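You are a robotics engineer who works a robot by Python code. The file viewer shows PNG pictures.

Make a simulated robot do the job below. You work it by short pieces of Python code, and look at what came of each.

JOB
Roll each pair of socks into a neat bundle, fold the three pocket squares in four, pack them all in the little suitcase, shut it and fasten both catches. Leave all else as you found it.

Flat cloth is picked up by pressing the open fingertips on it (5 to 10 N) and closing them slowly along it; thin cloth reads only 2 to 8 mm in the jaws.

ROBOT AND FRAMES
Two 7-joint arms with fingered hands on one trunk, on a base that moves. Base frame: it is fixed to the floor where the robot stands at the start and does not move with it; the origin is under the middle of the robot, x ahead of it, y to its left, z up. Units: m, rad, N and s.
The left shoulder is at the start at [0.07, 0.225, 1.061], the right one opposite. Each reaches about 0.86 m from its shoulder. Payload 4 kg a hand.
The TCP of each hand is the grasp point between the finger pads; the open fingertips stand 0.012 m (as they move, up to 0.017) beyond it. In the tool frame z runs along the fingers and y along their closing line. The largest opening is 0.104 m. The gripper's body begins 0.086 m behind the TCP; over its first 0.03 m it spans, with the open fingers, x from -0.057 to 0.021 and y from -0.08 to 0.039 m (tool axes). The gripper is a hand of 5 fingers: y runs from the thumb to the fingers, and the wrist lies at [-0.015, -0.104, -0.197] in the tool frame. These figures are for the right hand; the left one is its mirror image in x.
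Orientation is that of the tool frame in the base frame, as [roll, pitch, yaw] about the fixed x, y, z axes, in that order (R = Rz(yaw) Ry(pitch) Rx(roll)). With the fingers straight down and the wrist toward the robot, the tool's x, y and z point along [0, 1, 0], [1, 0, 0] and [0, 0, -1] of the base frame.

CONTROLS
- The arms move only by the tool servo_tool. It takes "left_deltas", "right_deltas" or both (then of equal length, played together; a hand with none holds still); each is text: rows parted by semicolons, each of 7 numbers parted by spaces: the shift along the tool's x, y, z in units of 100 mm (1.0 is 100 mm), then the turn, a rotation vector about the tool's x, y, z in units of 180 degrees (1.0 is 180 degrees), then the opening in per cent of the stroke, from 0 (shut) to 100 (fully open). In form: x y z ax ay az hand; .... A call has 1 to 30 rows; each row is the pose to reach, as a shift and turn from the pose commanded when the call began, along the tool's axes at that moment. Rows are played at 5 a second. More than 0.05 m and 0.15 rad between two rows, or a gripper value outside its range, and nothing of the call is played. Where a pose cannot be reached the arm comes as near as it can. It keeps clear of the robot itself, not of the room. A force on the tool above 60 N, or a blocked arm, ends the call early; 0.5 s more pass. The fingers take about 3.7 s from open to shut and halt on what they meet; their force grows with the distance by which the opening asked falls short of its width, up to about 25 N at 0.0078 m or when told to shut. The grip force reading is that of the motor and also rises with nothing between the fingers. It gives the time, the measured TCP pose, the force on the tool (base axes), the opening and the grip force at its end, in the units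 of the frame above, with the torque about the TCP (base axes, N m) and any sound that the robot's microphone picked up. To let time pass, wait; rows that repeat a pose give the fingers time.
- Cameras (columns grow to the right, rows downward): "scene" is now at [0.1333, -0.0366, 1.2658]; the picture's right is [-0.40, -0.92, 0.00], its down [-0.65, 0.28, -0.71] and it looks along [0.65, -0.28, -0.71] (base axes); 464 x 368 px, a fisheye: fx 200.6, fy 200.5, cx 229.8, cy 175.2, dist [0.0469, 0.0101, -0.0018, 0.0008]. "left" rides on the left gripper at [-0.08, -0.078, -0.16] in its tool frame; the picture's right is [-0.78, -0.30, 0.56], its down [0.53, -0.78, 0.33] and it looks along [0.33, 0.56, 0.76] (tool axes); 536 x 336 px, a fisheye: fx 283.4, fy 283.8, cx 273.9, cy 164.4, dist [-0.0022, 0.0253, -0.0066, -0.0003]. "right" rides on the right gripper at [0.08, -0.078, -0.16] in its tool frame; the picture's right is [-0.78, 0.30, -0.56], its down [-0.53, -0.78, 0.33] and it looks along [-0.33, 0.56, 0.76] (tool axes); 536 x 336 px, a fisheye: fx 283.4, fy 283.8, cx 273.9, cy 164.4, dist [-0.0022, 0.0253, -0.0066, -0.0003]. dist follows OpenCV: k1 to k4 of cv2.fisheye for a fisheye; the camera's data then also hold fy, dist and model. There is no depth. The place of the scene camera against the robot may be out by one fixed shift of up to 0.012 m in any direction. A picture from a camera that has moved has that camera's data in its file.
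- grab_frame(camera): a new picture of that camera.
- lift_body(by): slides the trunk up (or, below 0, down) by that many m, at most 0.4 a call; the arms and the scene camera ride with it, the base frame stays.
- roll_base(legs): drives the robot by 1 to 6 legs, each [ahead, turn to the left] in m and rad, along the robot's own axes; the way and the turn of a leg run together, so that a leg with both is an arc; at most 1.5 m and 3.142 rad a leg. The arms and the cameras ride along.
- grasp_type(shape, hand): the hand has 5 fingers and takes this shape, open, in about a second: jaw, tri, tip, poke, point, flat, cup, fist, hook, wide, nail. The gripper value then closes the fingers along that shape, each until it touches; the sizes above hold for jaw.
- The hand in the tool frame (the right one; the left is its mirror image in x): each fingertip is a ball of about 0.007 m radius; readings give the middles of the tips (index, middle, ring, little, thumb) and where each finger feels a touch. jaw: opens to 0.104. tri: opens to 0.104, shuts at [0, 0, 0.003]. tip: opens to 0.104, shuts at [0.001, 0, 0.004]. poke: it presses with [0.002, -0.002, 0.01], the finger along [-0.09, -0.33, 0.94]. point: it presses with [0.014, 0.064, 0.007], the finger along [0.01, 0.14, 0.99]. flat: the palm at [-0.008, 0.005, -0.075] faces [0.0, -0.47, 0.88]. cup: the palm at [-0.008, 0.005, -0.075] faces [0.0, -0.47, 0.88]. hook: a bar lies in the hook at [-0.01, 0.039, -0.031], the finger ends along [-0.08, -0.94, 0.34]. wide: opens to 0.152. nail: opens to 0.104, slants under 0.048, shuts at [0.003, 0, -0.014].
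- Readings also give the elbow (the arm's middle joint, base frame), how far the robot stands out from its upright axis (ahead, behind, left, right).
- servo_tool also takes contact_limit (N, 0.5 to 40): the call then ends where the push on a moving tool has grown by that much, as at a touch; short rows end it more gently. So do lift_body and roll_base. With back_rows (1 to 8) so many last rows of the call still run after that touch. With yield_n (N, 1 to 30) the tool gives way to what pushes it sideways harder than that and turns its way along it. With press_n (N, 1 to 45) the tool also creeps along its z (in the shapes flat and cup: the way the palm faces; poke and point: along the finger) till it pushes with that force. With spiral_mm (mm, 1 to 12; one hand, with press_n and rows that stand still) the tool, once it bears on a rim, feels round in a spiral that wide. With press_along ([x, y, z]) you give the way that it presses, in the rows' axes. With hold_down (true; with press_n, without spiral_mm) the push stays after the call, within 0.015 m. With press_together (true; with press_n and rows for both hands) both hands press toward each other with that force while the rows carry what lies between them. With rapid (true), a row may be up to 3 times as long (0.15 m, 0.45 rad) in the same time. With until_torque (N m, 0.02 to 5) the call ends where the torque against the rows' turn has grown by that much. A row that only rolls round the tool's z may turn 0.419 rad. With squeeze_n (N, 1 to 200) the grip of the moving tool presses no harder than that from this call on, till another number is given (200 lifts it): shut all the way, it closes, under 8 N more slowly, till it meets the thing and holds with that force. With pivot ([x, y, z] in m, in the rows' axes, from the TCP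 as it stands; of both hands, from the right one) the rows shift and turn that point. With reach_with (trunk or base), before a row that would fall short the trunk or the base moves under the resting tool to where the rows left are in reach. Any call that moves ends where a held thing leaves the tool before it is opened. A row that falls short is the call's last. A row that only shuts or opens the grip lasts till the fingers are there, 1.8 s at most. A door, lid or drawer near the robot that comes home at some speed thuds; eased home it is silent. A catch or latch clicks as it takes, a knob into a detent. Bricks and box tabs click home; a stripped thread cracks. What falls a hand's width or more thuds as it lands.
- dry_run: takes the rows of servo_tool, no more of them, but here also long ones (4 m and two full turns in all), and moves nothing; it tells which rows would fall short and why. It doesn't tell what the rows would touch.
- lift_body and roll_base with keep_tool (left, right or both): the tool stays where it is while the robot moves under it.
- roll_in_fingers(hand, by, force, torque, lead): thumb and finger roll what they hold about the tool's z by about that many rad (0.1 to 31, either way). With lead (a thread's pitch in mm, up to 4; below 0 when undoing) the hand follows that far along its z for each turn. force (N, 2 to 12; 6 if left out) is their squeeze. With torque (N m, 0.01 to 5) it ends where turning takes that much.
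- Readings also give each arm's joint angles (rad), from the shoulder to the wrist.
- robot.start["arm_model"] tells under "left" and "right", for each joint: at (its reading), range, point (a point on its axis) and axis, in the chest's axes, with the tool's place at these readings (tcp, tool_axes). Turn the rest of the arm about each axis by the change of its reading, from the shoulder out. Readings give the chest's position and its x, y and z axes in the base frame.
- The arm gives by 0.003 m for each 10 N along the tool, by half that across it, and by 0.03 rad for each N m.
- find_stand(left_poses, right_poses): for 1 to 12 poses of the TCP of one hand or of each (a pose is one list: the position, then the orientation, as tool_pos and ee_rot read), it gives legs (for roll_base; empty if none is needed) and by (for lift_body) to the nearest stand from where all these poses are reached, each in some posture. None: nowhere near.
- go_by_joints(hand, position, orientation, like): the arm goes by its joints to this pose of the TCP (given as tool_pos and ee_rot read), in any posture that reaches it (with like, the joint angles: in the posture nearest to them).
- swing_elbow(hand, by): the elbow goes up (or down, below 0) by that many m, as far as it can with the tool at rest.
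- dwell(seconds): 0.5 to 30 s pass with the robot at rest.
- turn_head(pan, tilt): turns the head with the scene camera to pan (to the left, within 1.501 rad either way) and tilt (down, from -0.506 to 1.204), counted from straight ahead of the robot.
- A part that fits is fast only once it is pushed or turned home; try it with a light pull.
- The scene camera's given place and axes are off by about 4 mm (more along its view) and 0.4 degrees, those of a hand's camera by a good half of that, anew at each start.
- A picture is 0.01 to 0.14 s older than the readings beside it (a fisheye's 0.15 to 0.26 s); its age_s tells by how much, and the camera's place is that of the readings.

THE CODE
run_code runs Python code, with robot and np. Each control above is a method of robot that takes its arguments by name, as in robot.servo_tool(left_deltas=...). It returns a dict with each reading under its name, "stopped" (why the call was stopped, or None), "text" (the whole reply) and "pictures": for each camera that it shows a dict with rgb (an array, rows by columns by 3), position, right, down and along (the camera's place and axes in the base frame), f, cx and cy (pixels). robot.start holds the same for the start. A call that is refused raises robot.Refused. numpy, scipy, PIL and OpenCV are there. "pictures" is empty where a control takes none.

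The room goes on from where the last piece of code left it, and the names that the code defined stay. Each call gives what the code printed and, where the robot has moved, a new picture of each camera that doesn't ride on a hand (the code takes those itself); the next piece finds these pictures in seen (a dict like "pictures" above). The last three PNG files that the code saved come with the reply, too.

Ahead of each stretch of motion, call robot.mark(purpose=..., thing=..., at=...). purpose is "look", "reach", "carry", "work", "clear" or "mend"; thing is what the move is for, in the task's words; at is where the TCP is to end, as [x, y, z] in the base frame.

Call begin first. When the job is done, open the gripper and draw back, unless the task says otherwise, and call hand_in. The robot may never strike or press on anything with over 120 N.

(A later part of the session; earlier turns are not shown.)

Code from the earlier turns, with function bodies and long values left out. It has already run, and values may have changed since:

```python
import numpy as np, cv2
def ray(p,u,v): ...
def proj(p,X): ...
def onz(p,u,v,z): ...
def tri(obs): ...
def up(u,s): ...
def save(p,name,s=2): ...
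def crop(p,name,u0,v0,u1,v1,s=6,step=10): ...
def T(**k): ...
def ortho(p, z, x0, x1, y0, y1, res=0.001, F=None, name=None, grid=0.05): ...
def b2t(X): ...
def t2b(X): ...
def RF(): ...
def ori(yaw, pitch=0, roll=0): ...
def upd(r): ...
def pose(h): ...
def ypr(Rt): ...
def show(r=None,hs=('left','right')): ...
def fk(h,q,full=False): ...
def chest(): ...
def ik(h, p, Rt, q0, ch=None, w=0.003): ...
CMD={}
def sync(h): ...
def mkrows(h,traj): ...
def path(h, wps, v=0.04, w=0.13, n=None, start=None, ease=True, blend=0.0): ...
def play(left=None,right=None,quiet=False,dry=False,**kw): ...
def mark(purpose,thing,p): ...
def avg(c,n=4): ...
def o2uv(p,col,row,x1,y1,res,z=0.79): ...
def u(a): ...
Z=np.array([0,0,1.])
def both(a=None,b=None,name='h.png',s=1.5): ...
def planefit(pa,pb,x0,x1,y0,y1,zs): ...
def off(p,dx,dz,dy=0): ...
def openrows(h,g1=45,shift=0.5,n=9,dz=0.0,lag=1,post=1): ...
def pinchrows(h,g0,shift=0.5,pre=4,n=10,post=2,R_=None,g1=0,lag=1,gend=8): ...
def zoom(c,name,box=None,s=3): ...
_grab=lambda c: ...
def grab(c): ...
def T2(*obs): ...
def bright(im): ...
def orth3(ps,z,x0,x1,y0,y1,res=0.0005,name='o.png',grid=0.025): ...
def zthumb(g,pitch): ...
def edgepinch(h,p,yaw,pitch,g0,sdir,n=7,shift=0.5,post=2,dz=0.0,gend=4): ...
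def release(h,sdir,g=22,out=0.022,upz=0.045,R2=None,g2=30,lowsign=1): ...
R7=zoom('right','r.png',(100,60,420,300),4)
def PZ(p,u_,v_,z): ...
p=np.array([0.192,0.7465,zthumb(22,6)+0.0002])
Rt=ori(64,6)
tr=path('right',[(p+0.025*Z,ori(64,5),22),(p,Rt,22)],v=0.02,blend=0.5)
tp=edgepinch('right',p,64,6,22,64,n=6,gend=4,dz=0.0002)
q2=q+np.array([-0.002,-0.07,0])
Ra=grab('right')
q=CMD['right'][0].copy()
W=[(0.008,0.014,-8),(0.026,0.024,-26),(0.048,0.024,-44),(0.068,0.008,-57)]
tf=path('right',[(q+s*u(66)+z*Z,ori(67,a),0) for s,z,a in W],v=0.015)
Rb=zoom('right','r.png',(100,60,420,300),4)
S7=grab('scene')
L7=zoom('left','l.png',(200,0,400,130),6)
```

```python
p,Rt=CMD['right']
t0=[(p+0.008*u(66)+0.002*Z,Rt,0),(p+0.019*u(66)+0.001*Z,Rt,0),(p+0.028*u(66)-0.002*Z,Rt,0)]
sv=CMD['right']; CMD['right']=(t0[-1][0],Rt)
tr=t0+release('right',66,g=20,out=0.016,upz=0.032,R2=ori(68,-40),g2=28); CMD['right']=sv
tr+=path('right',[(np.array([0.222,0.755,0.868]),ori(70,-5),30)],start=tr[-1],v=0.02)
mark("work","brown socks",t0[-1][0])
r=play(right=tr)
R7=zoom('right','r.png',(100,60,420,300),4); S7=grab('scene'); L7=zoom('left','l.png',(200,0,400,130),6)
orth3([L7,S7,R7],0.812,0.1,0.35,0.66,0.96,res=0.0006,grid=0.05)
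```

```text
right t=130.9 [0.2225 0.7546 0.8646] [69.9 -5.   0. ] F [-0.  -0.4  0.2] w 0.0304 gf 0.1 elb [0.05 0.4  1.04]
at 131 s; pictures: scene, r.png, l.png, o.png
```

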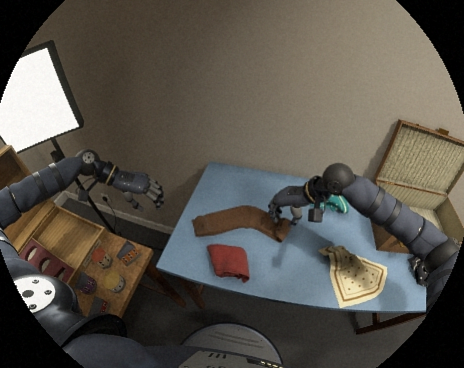

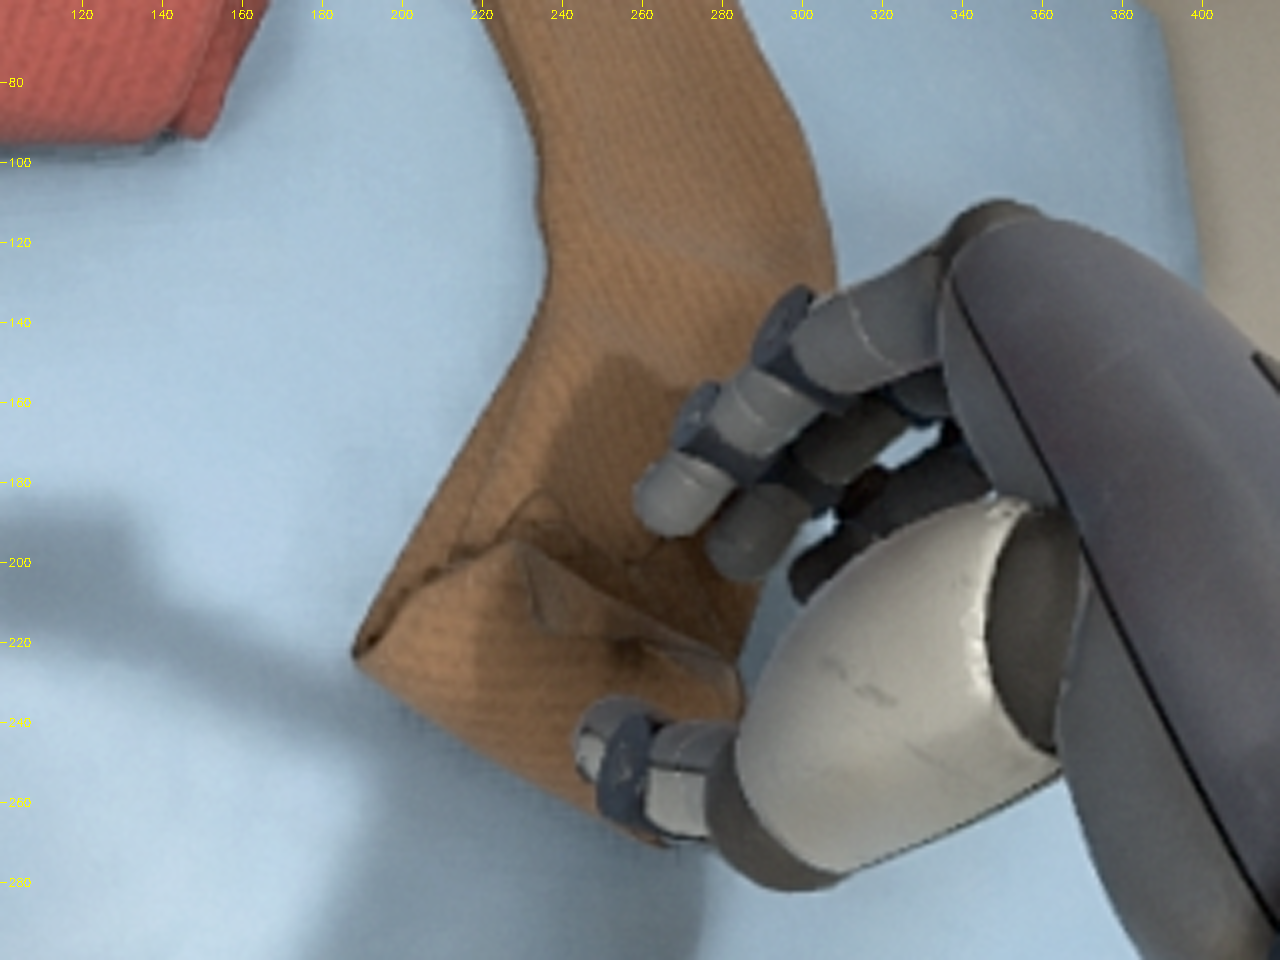

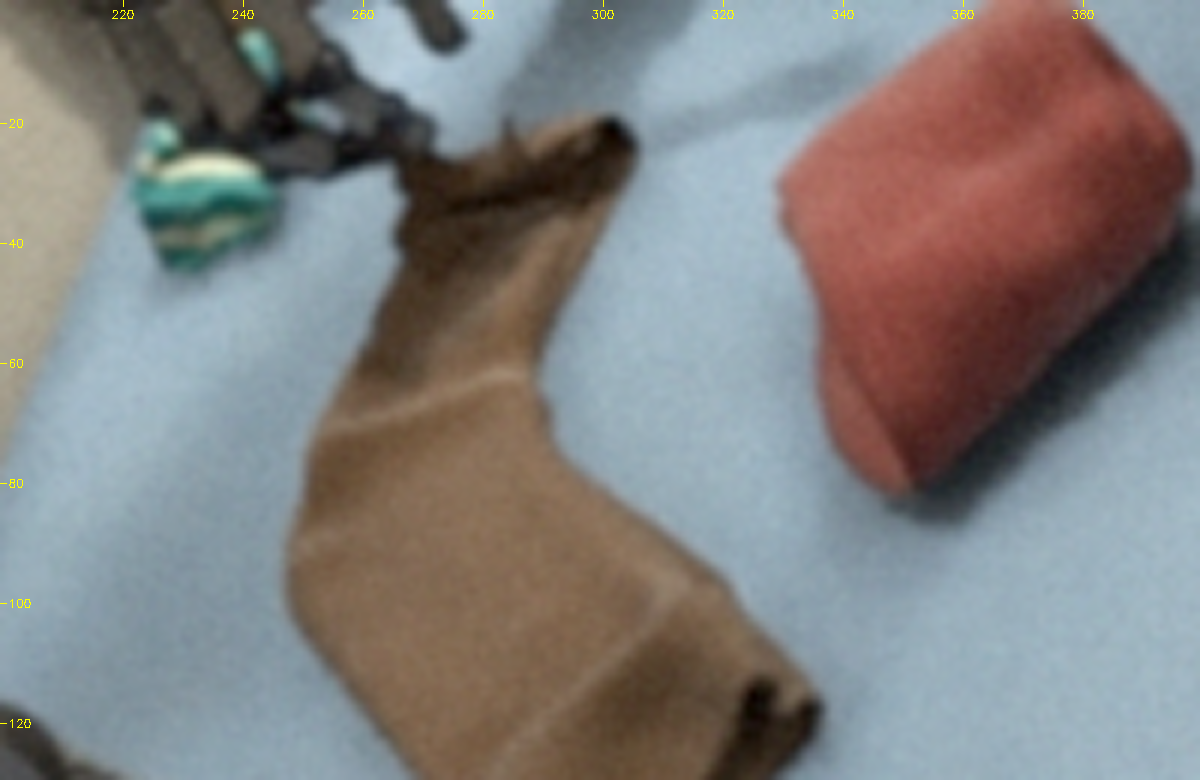

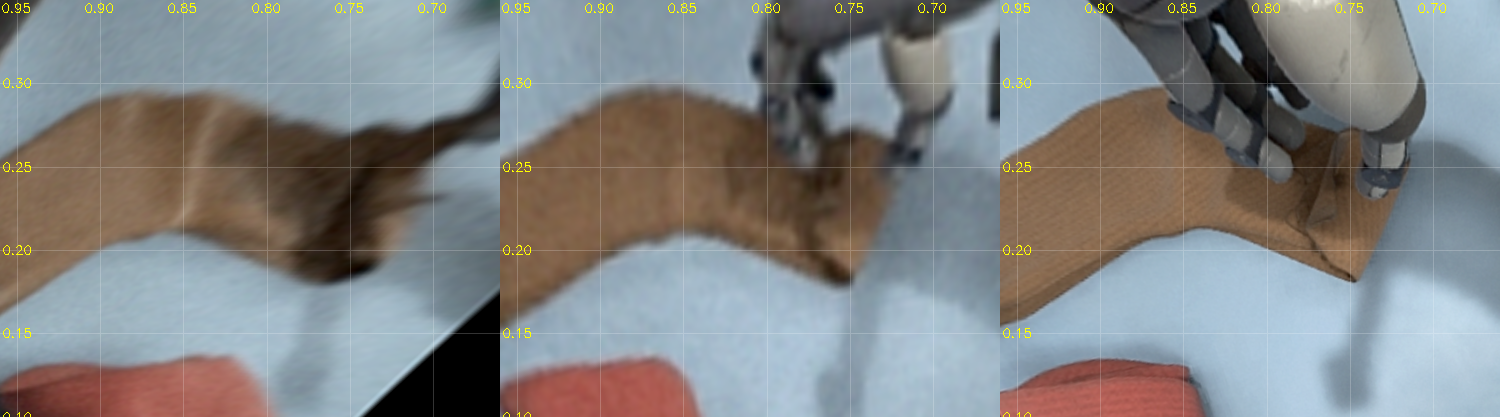

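```python
def flip(rear,yaw,g,travel,yaw2=None,dirn=None,pitch=22,zend=0.835,zarc=0.03,gend=8,drag=None,pend=-56,lat=0.003,thing="brown socks",go=True):
    yaw2=yaw if yaw2 is None else yaw2; dirn=(yaw+yaw2)/2 if dirn is None else dirn
    half=g*0.00052+0.007
    p=np.array([rear[0],rear[1],0])+u(yaw)*(-0.011+half*np.cos(np.radians(pitch))-0.004*np.sin(np.radians(pitch)))+lat*u(yaw+90); p[2]=zthumb(g,pitch)+0.0008
    tr=path('right',[(p+0.03*Z-0.003*u(yaw),ori(yaw,pitch-6),g),(p,ori(yaw,pitch),g)],v=0.02,blend=0.6)
    tp=edgepinch('right',p,yaw,pitch,g,yaw,n=max(5,int(g/5)),gend=gend,dz=0.0006)
    q=tp[-1][0].copy(); W=[]
    if drag is not None:
        dg=np.array([drag[0],drag[1],0]); W=[(q+dg*0.2+0.007*Z,ori(yaw,pitch),0),(q+dg+0.012*Z,ori(yaw,pitch-3),0)]; q=q+dg
    top=q[2]+zarc
    for f,z,a in [(0.06,q[2]+0.6*zarc,0.2),(0.33,top+0.004,0.45),(0.64,top+0.008,0.7),(0.9,0.5*(top+zend)+0.006,0.9),(1.0,zend,1.0)]:
        w=q+u(dirn)*travel*f; w[2]=z; W.append((w,ori(yaw+(yaw2-yaw)*a,pitch+(pend-pitch)*a),0))
    tf=path('right',W,v=0.018,blend=0.5,start=tp[-1])
    d=robot.dry_run(right_deltas=mkrows('right',tf[::2]+tf[-1:]))
    if 'every row is in reach' not in d['text'] or not go: print(d['text']); return None
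    mark("reach",thing,p); r=play(right=tr+tp,squeeze_n=12)
    Ra=grab('right')
    if r['right_grip_width']>0.003 and not r['stopped']:
        mark("work",thing,tf[-1][0]); r=play(right=tf)
    Rb=grab('right'); both(Ra,Rb)
    return r
def looksock(z=0.815,x0=0.08,x1=0.36,y0=0.68,y1=1.08):
    global R7,S7,L7
    R7=zoom('right','r.png',(100,60,420,320),3); S7=grab('scene'); L7=zoom('left','l.png',(200,0,400,140),5)
    orth3([L7,S7,R7],z,x0,x1,y0,y1,res=0.0008,grid=0.05)
r=flip((0.218,0.7315),66,25,0.064,yaw2=70,zend=0.834)
looksock()
```

```text
right t=134.4 [0.221  0.7451 0.8152] [66.1 22.1 -0.3] F [ 1.5 -3.4  6.5] w 0.0104 gf 12.0 elb [-0.03  0.34  0.99]
right t=137.2 [0.2455 0.805  0.8301] [ 70.4 -56.4   0.4] F [-1.1  0.2  0.1] w 0.0097 gf 12.4 elb [0.11 0.65 1.07]
at 137 s; pictures: scene, r.png, l.png, o.png
```

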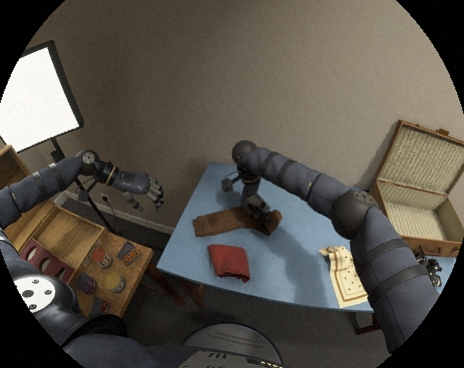

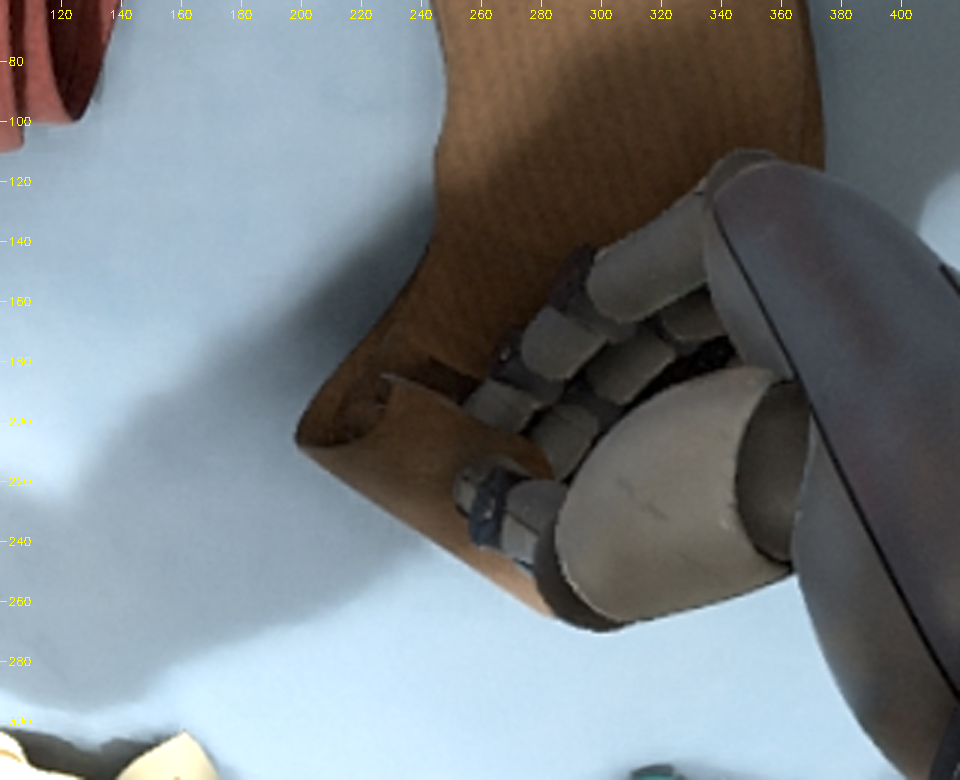

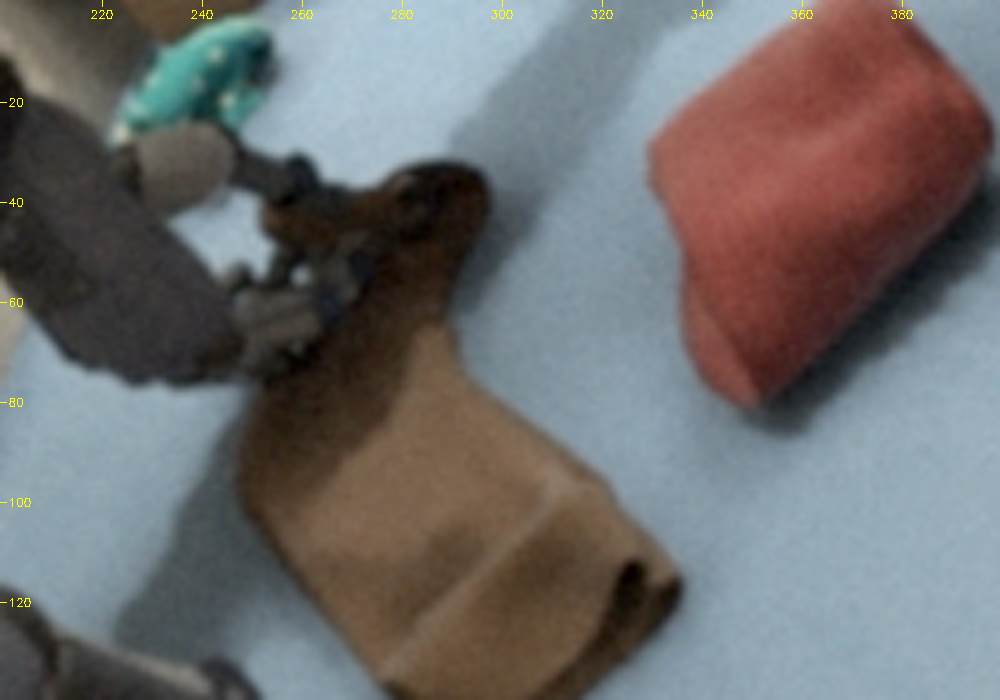

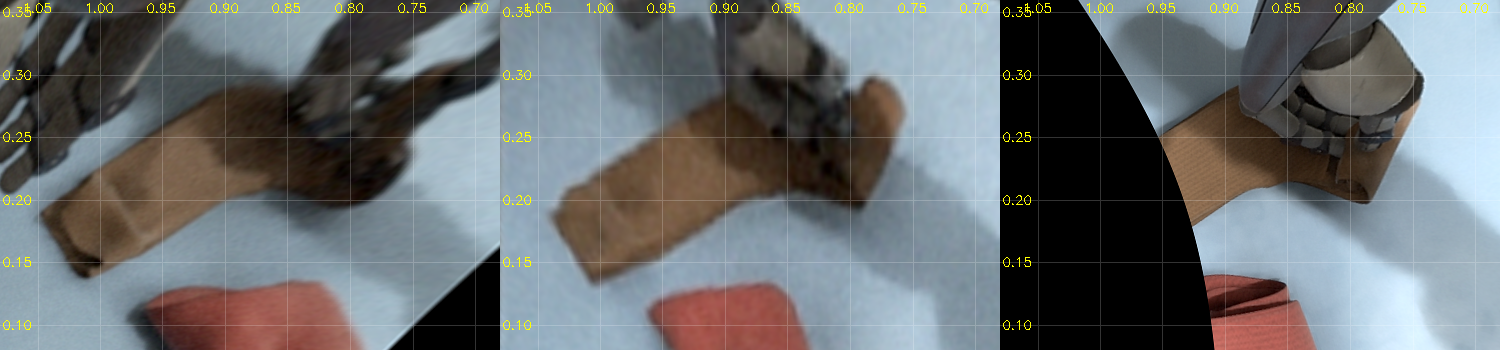

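```python
def letgo(more,dirn,yaw2,g=22,g2=30,back=0.03,hz=0.872,dz=-0.002):
    p,Rt=CMD['right']
    t0=[(p+more*0.5*u(dirn),Rt,0),(p+more*u(dirn)+dz*Z,Rt,0)] if more>0 else []
    sv=CMD['right']
    if t0: CMD['right']=(t0[-1][0],Rt)
    e=CMD['right'][0]
    tr=t0+release('right',dirn,g=g,out=0.015,upz=0.034,R2=ori(yaw2,-40),g2=g2); CMD['right']=sv
    w=e-back*u(dirn); w[2]=hz
    tr+=path('right',[(w,ori(yaw2,-3),g2)],start=tr[-1],v=0.02)
    mark("work","brown socks",tr[-1][0]); return play(right=tr)
r=letgo(0.016,76,74)
looksock()
```

```text
right t=141.0 [0.2421 0.7911 0.8683] [74.1 -3.1  0.3] F [0.1 0.6 0.1] w 0.0285 gf 0.0 elb [0.07 0.43 1.03]
at 141 s; pictures: scene, r.png, l.png, o.png
```

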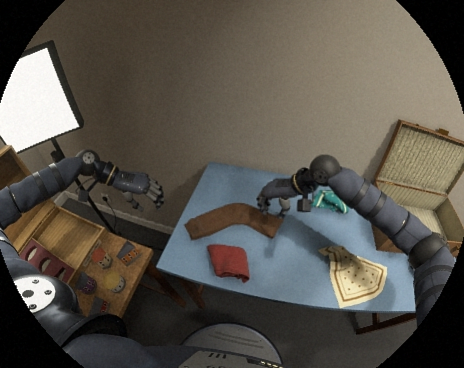

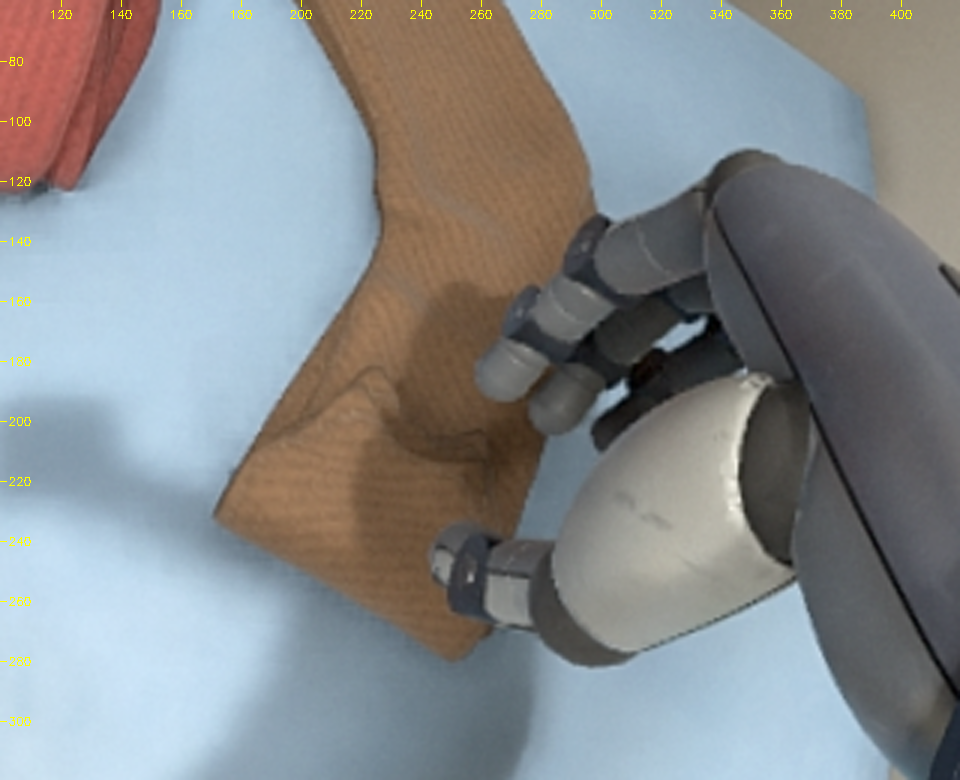

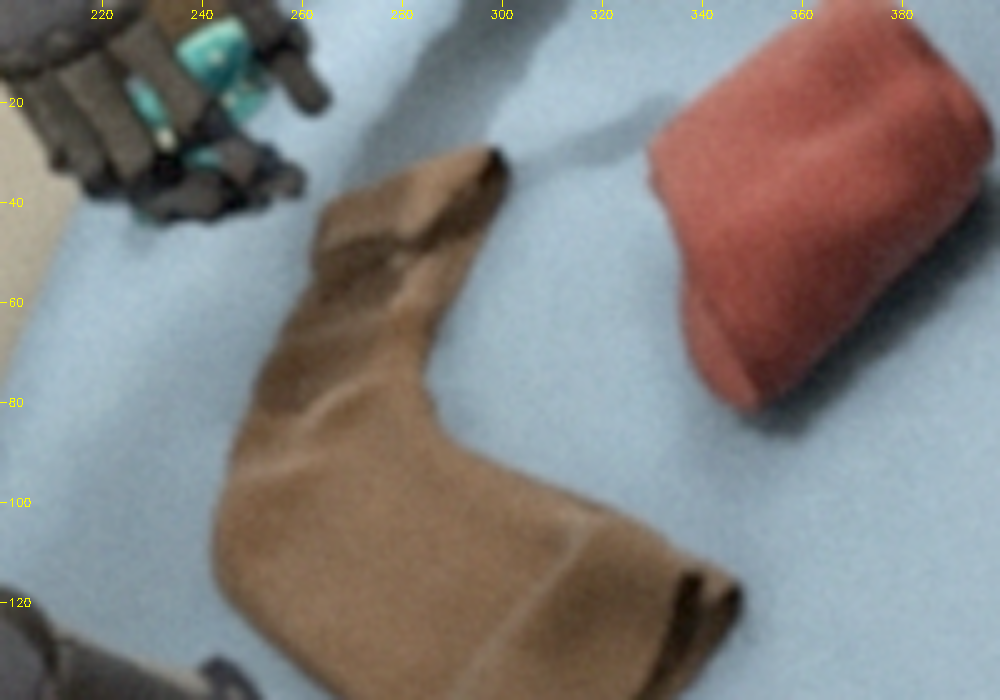

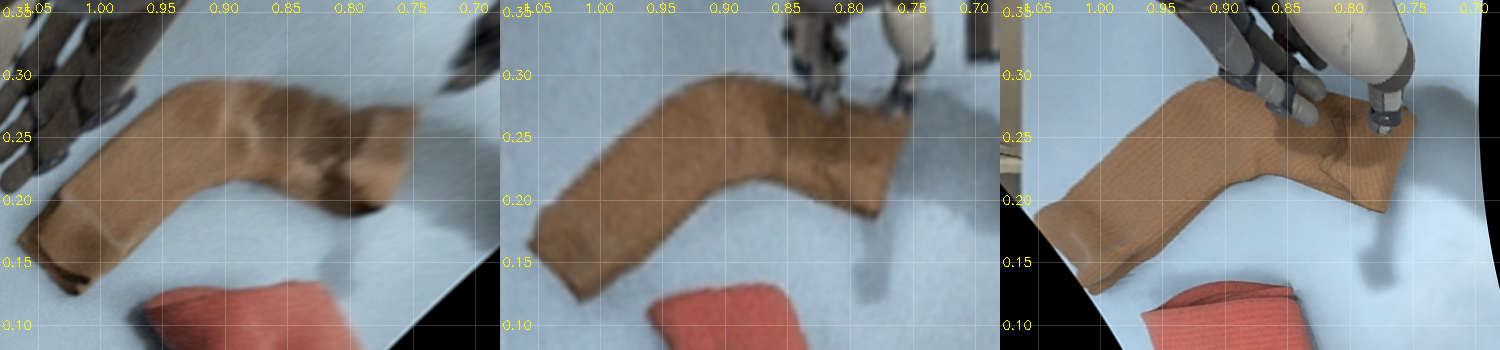

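```python
r=flip((0.229,0.760),70,28,0.092,yaw2=82,dirn=78,zend=0.835,zarc=0.036,drag=(0.0,-0.055))
looksock()
```

```text
right t=144.6 [0.2319 0.7763 0.8143] [70.3 21.9 -0. ] F [ 0.4 -2.9  4.9] w 0.0108 gf 12.2 elb [-0.01  0.37  0.97]
right t=148.1 [0.2514 0.812  0.8313] [ 82.6 -56.    0.6] F [-1.4 -0.8  0.1] w 0.0042 gf 12.4 elb [0.11 0.66 1.07]
at 148 s; pictures: scene, r.png, l.png, o.png
```

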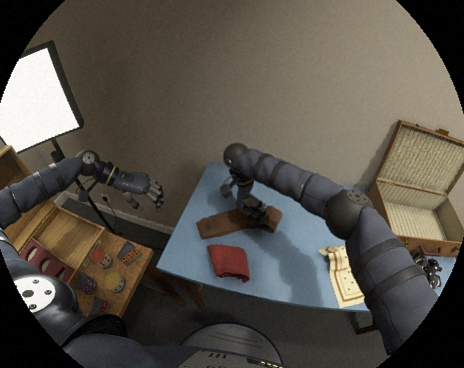

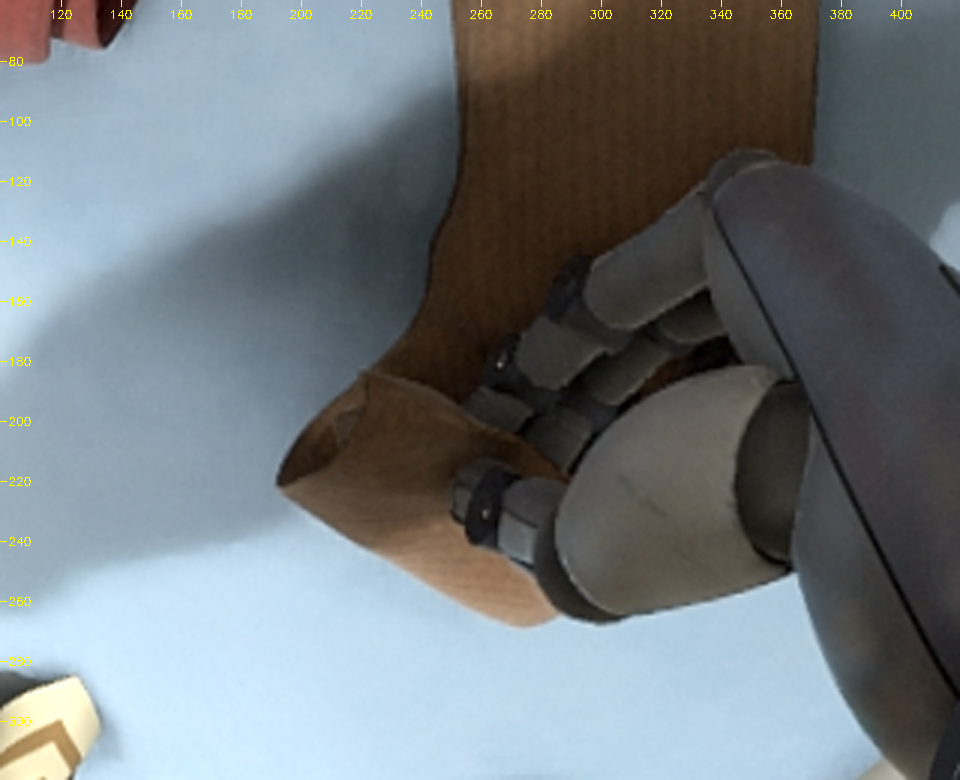

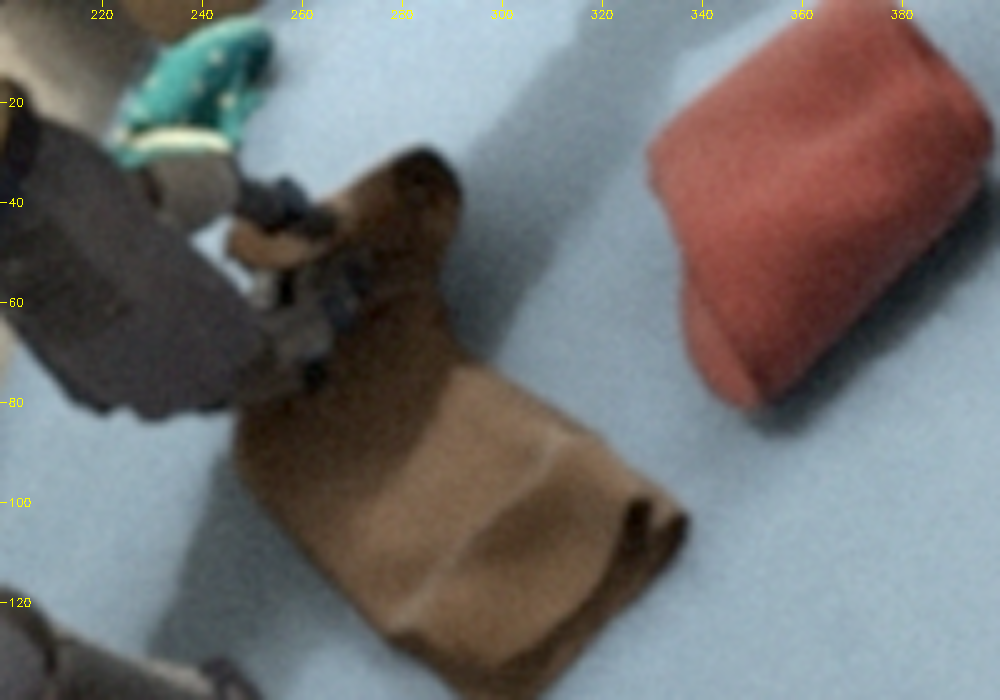

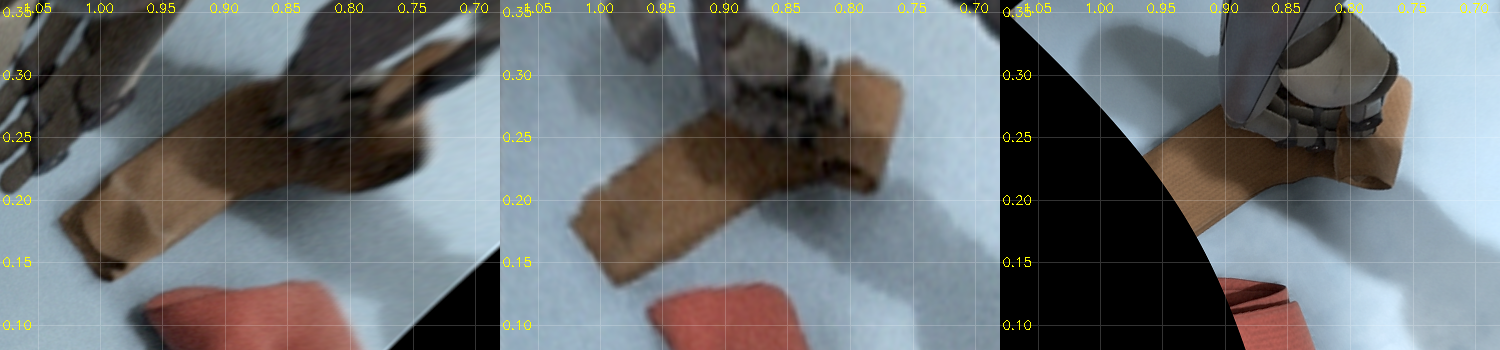

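```python
r=letgo(0.012,95,80,back=0.035)
looksock()
```

```text
right t=152.7 [0.2537 0.7888 0.868 ] [80.2 -3.   0. ] F [ 0.8  1.2 -0.7] w 0.0291 gf 0.1 elb [0.08 0.44 1.03]
at 153 s; pictures: scene, r.png, l.png, o.png
```

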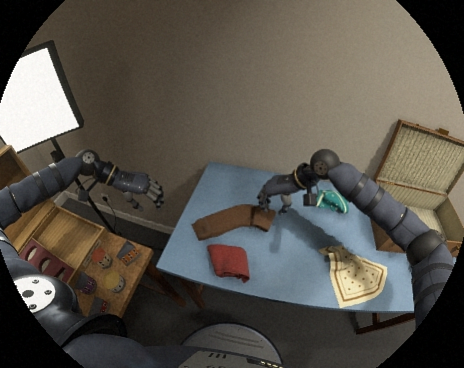

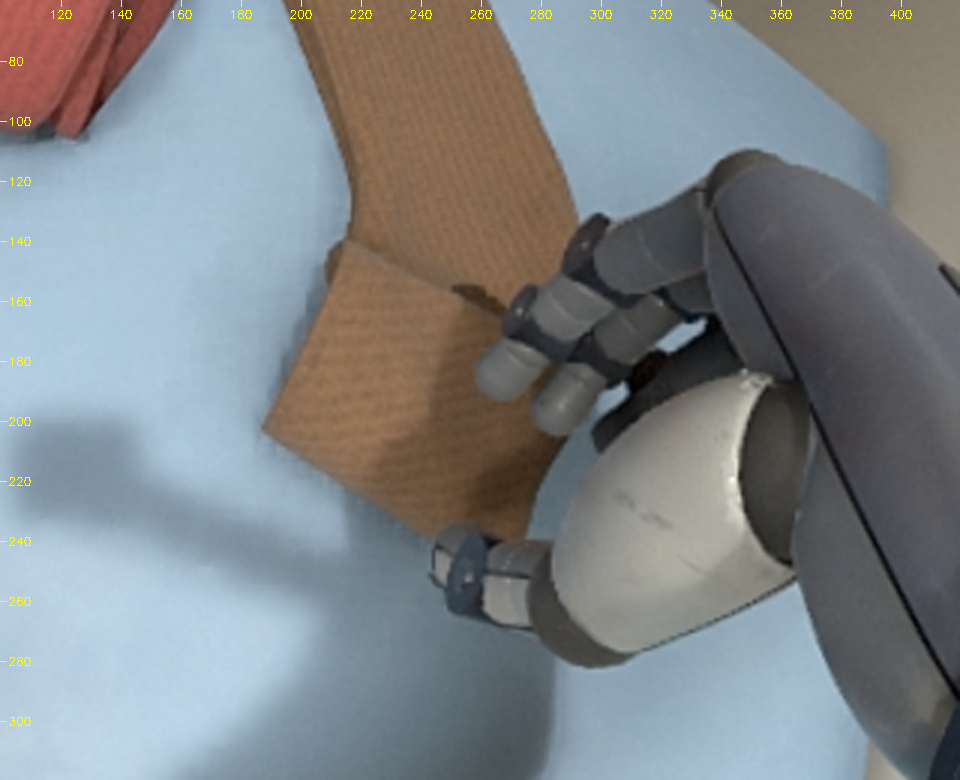

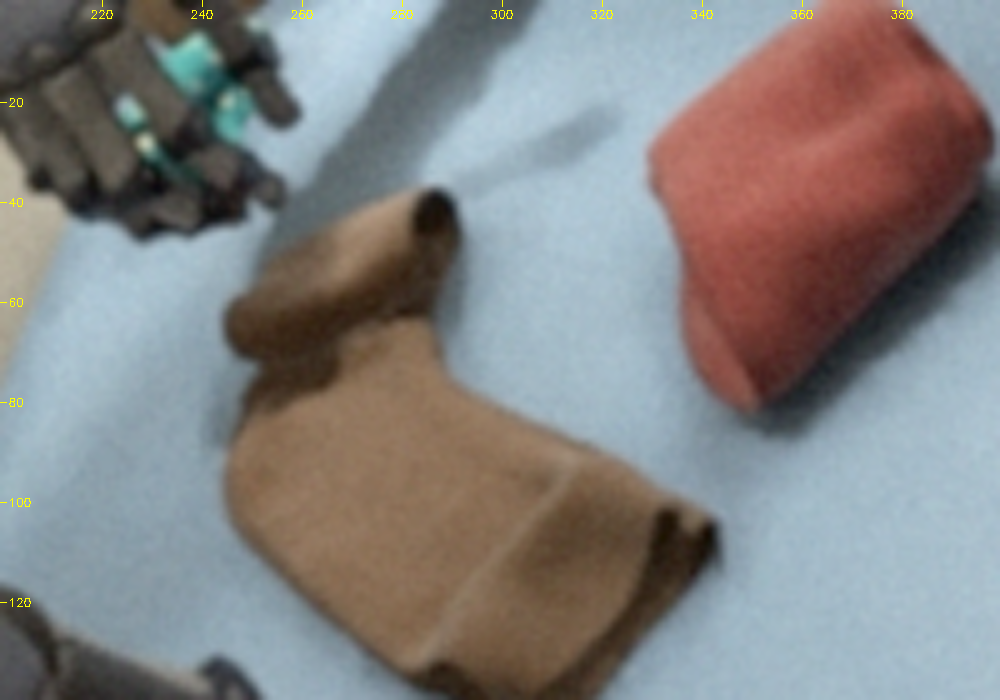

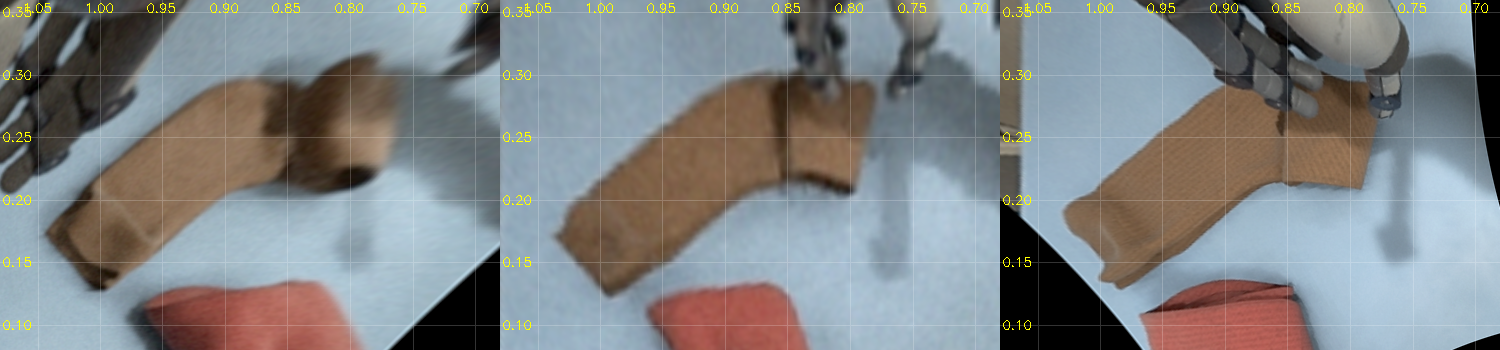

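```python
r=flip((0.252,0.785),80,36,0.098,yaw2=118,dirn=104,pitch=25,zend=0.841,zarc=0.042,gend=10,drag=(0.008,-0.04),pend=-55)
if r: looksock()
```

```text
right t=156.5 [0.2532 0.8075 0.8163] [80.2 25.2 -0. ] F [ 1.  -3.5  7.5] w 0.0123 gf 12.0 elb [0.01 0.42 0.95]
right t=160.0 [0.2377 0.8634 0.8367] [118.9 -55.1   0.7] F [ 0.5 -2.6  0.8] w 0.0059 gf 11.5 elb [0.11 0.67 1.08]
at 160 s; pictures: scene, r.png, l.png, o.png
```

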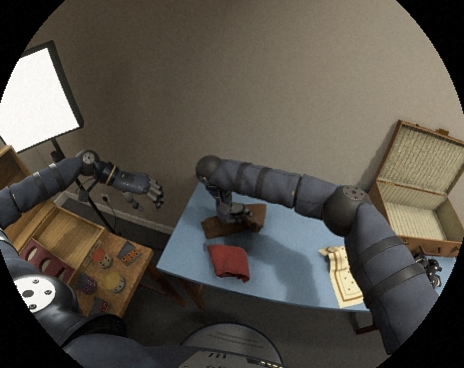

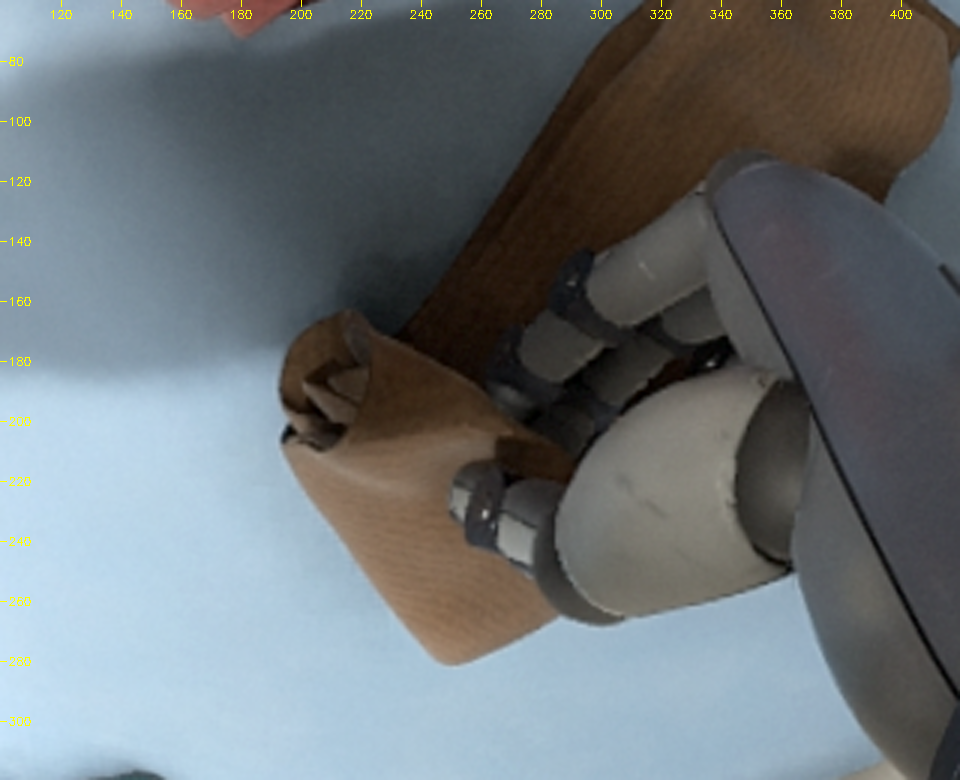

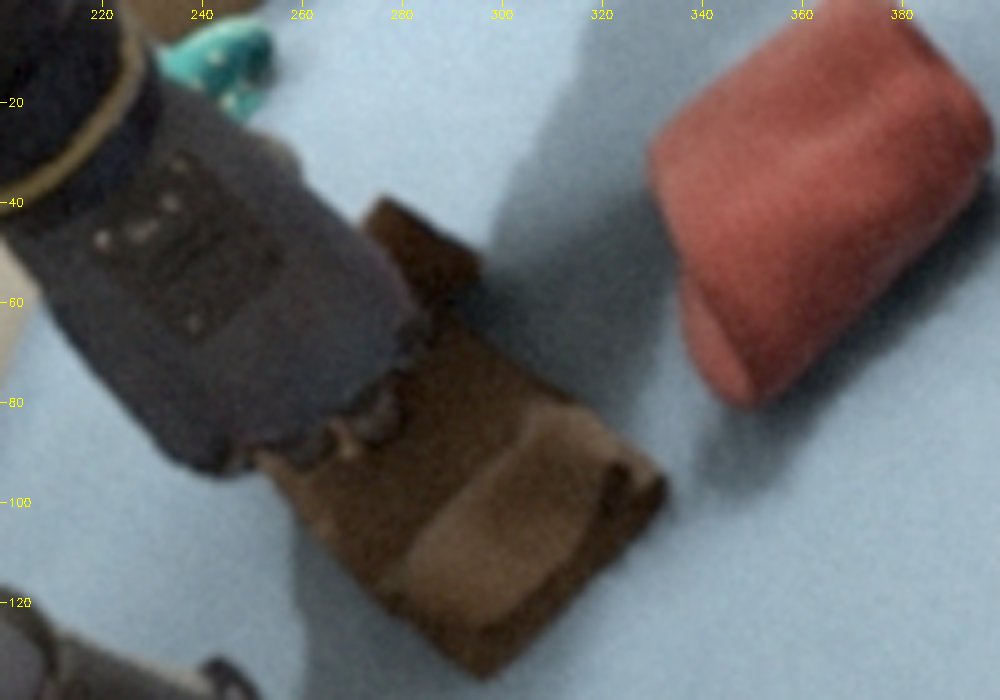

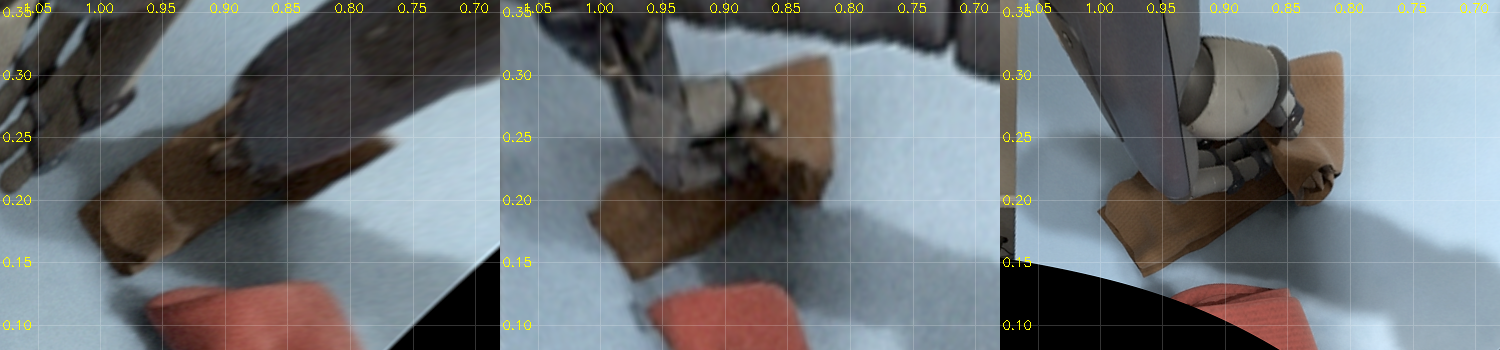

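```python
r=letgo(0.010,100,100,g=24,g2=38,back=0.04,hz=0.882)
looksock(z=0.82)
```

```text
right t=164.8 [0.2433 0.8327 0.8776] [100.2  -2.9   0.2] F [0.4 0.4 0.3] w 0.0372 gf 0.1 elb [0.1  0.49 1.04]
at 165 s; pictures: scene, r.png, l.png, o.png
```

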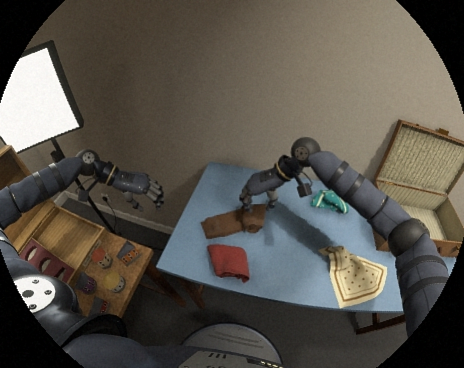

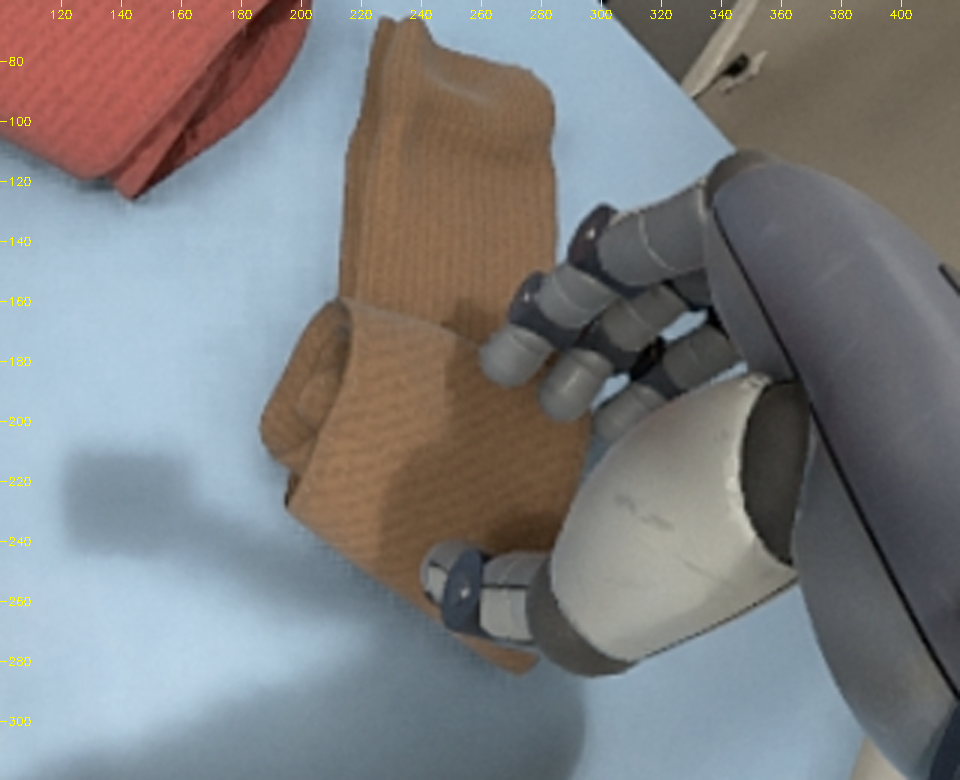

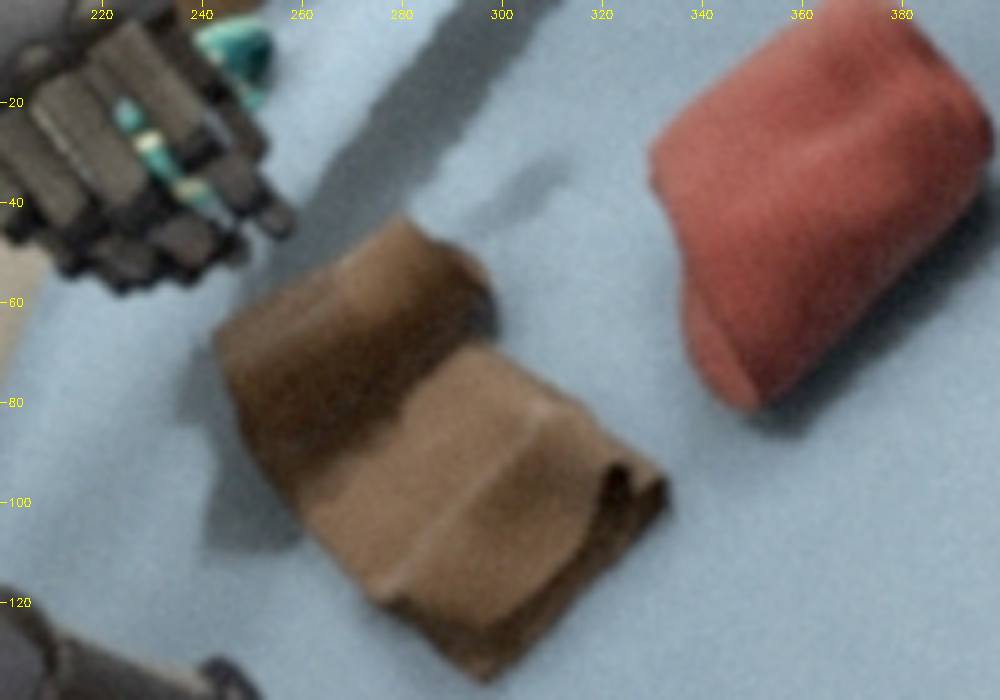

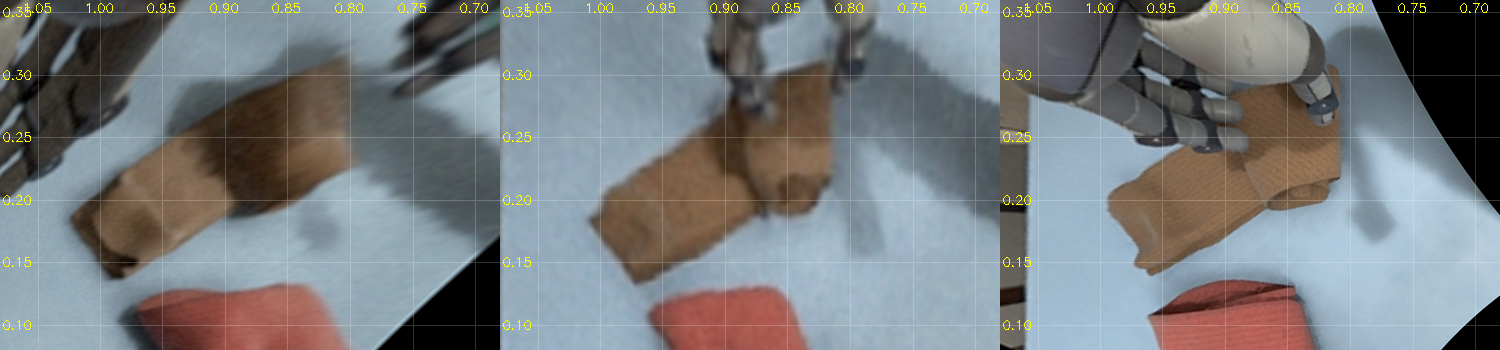

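```python
r=flip((0.256,0.812),96,42,0.102,yaw2=124,dirn=116,pitch=25,zend=0.843,zarc=0.045,gend=14,drag=(0.03,-0.045),pend=-54)
if r: 
    looksock(z=0.82)
```

```text
right t=168.7 [0.2505 0.8373 0.8173] [96.  25.1 -0.1] F [ 1.8 -2.6  7.6] w 0.0181 gf 12.1 elb [0.04 0.47 0.95]
right t=172.3 [0.2356 0.8846 0.8392] [124.1 -53.9   0. ] F [ 0.8 -1.3  0.9] w 0.0139 gf 12.6 elb [0.1  0.68 1.08]
at 173 s; pictures: scene, r.png, l.png, o.png
```

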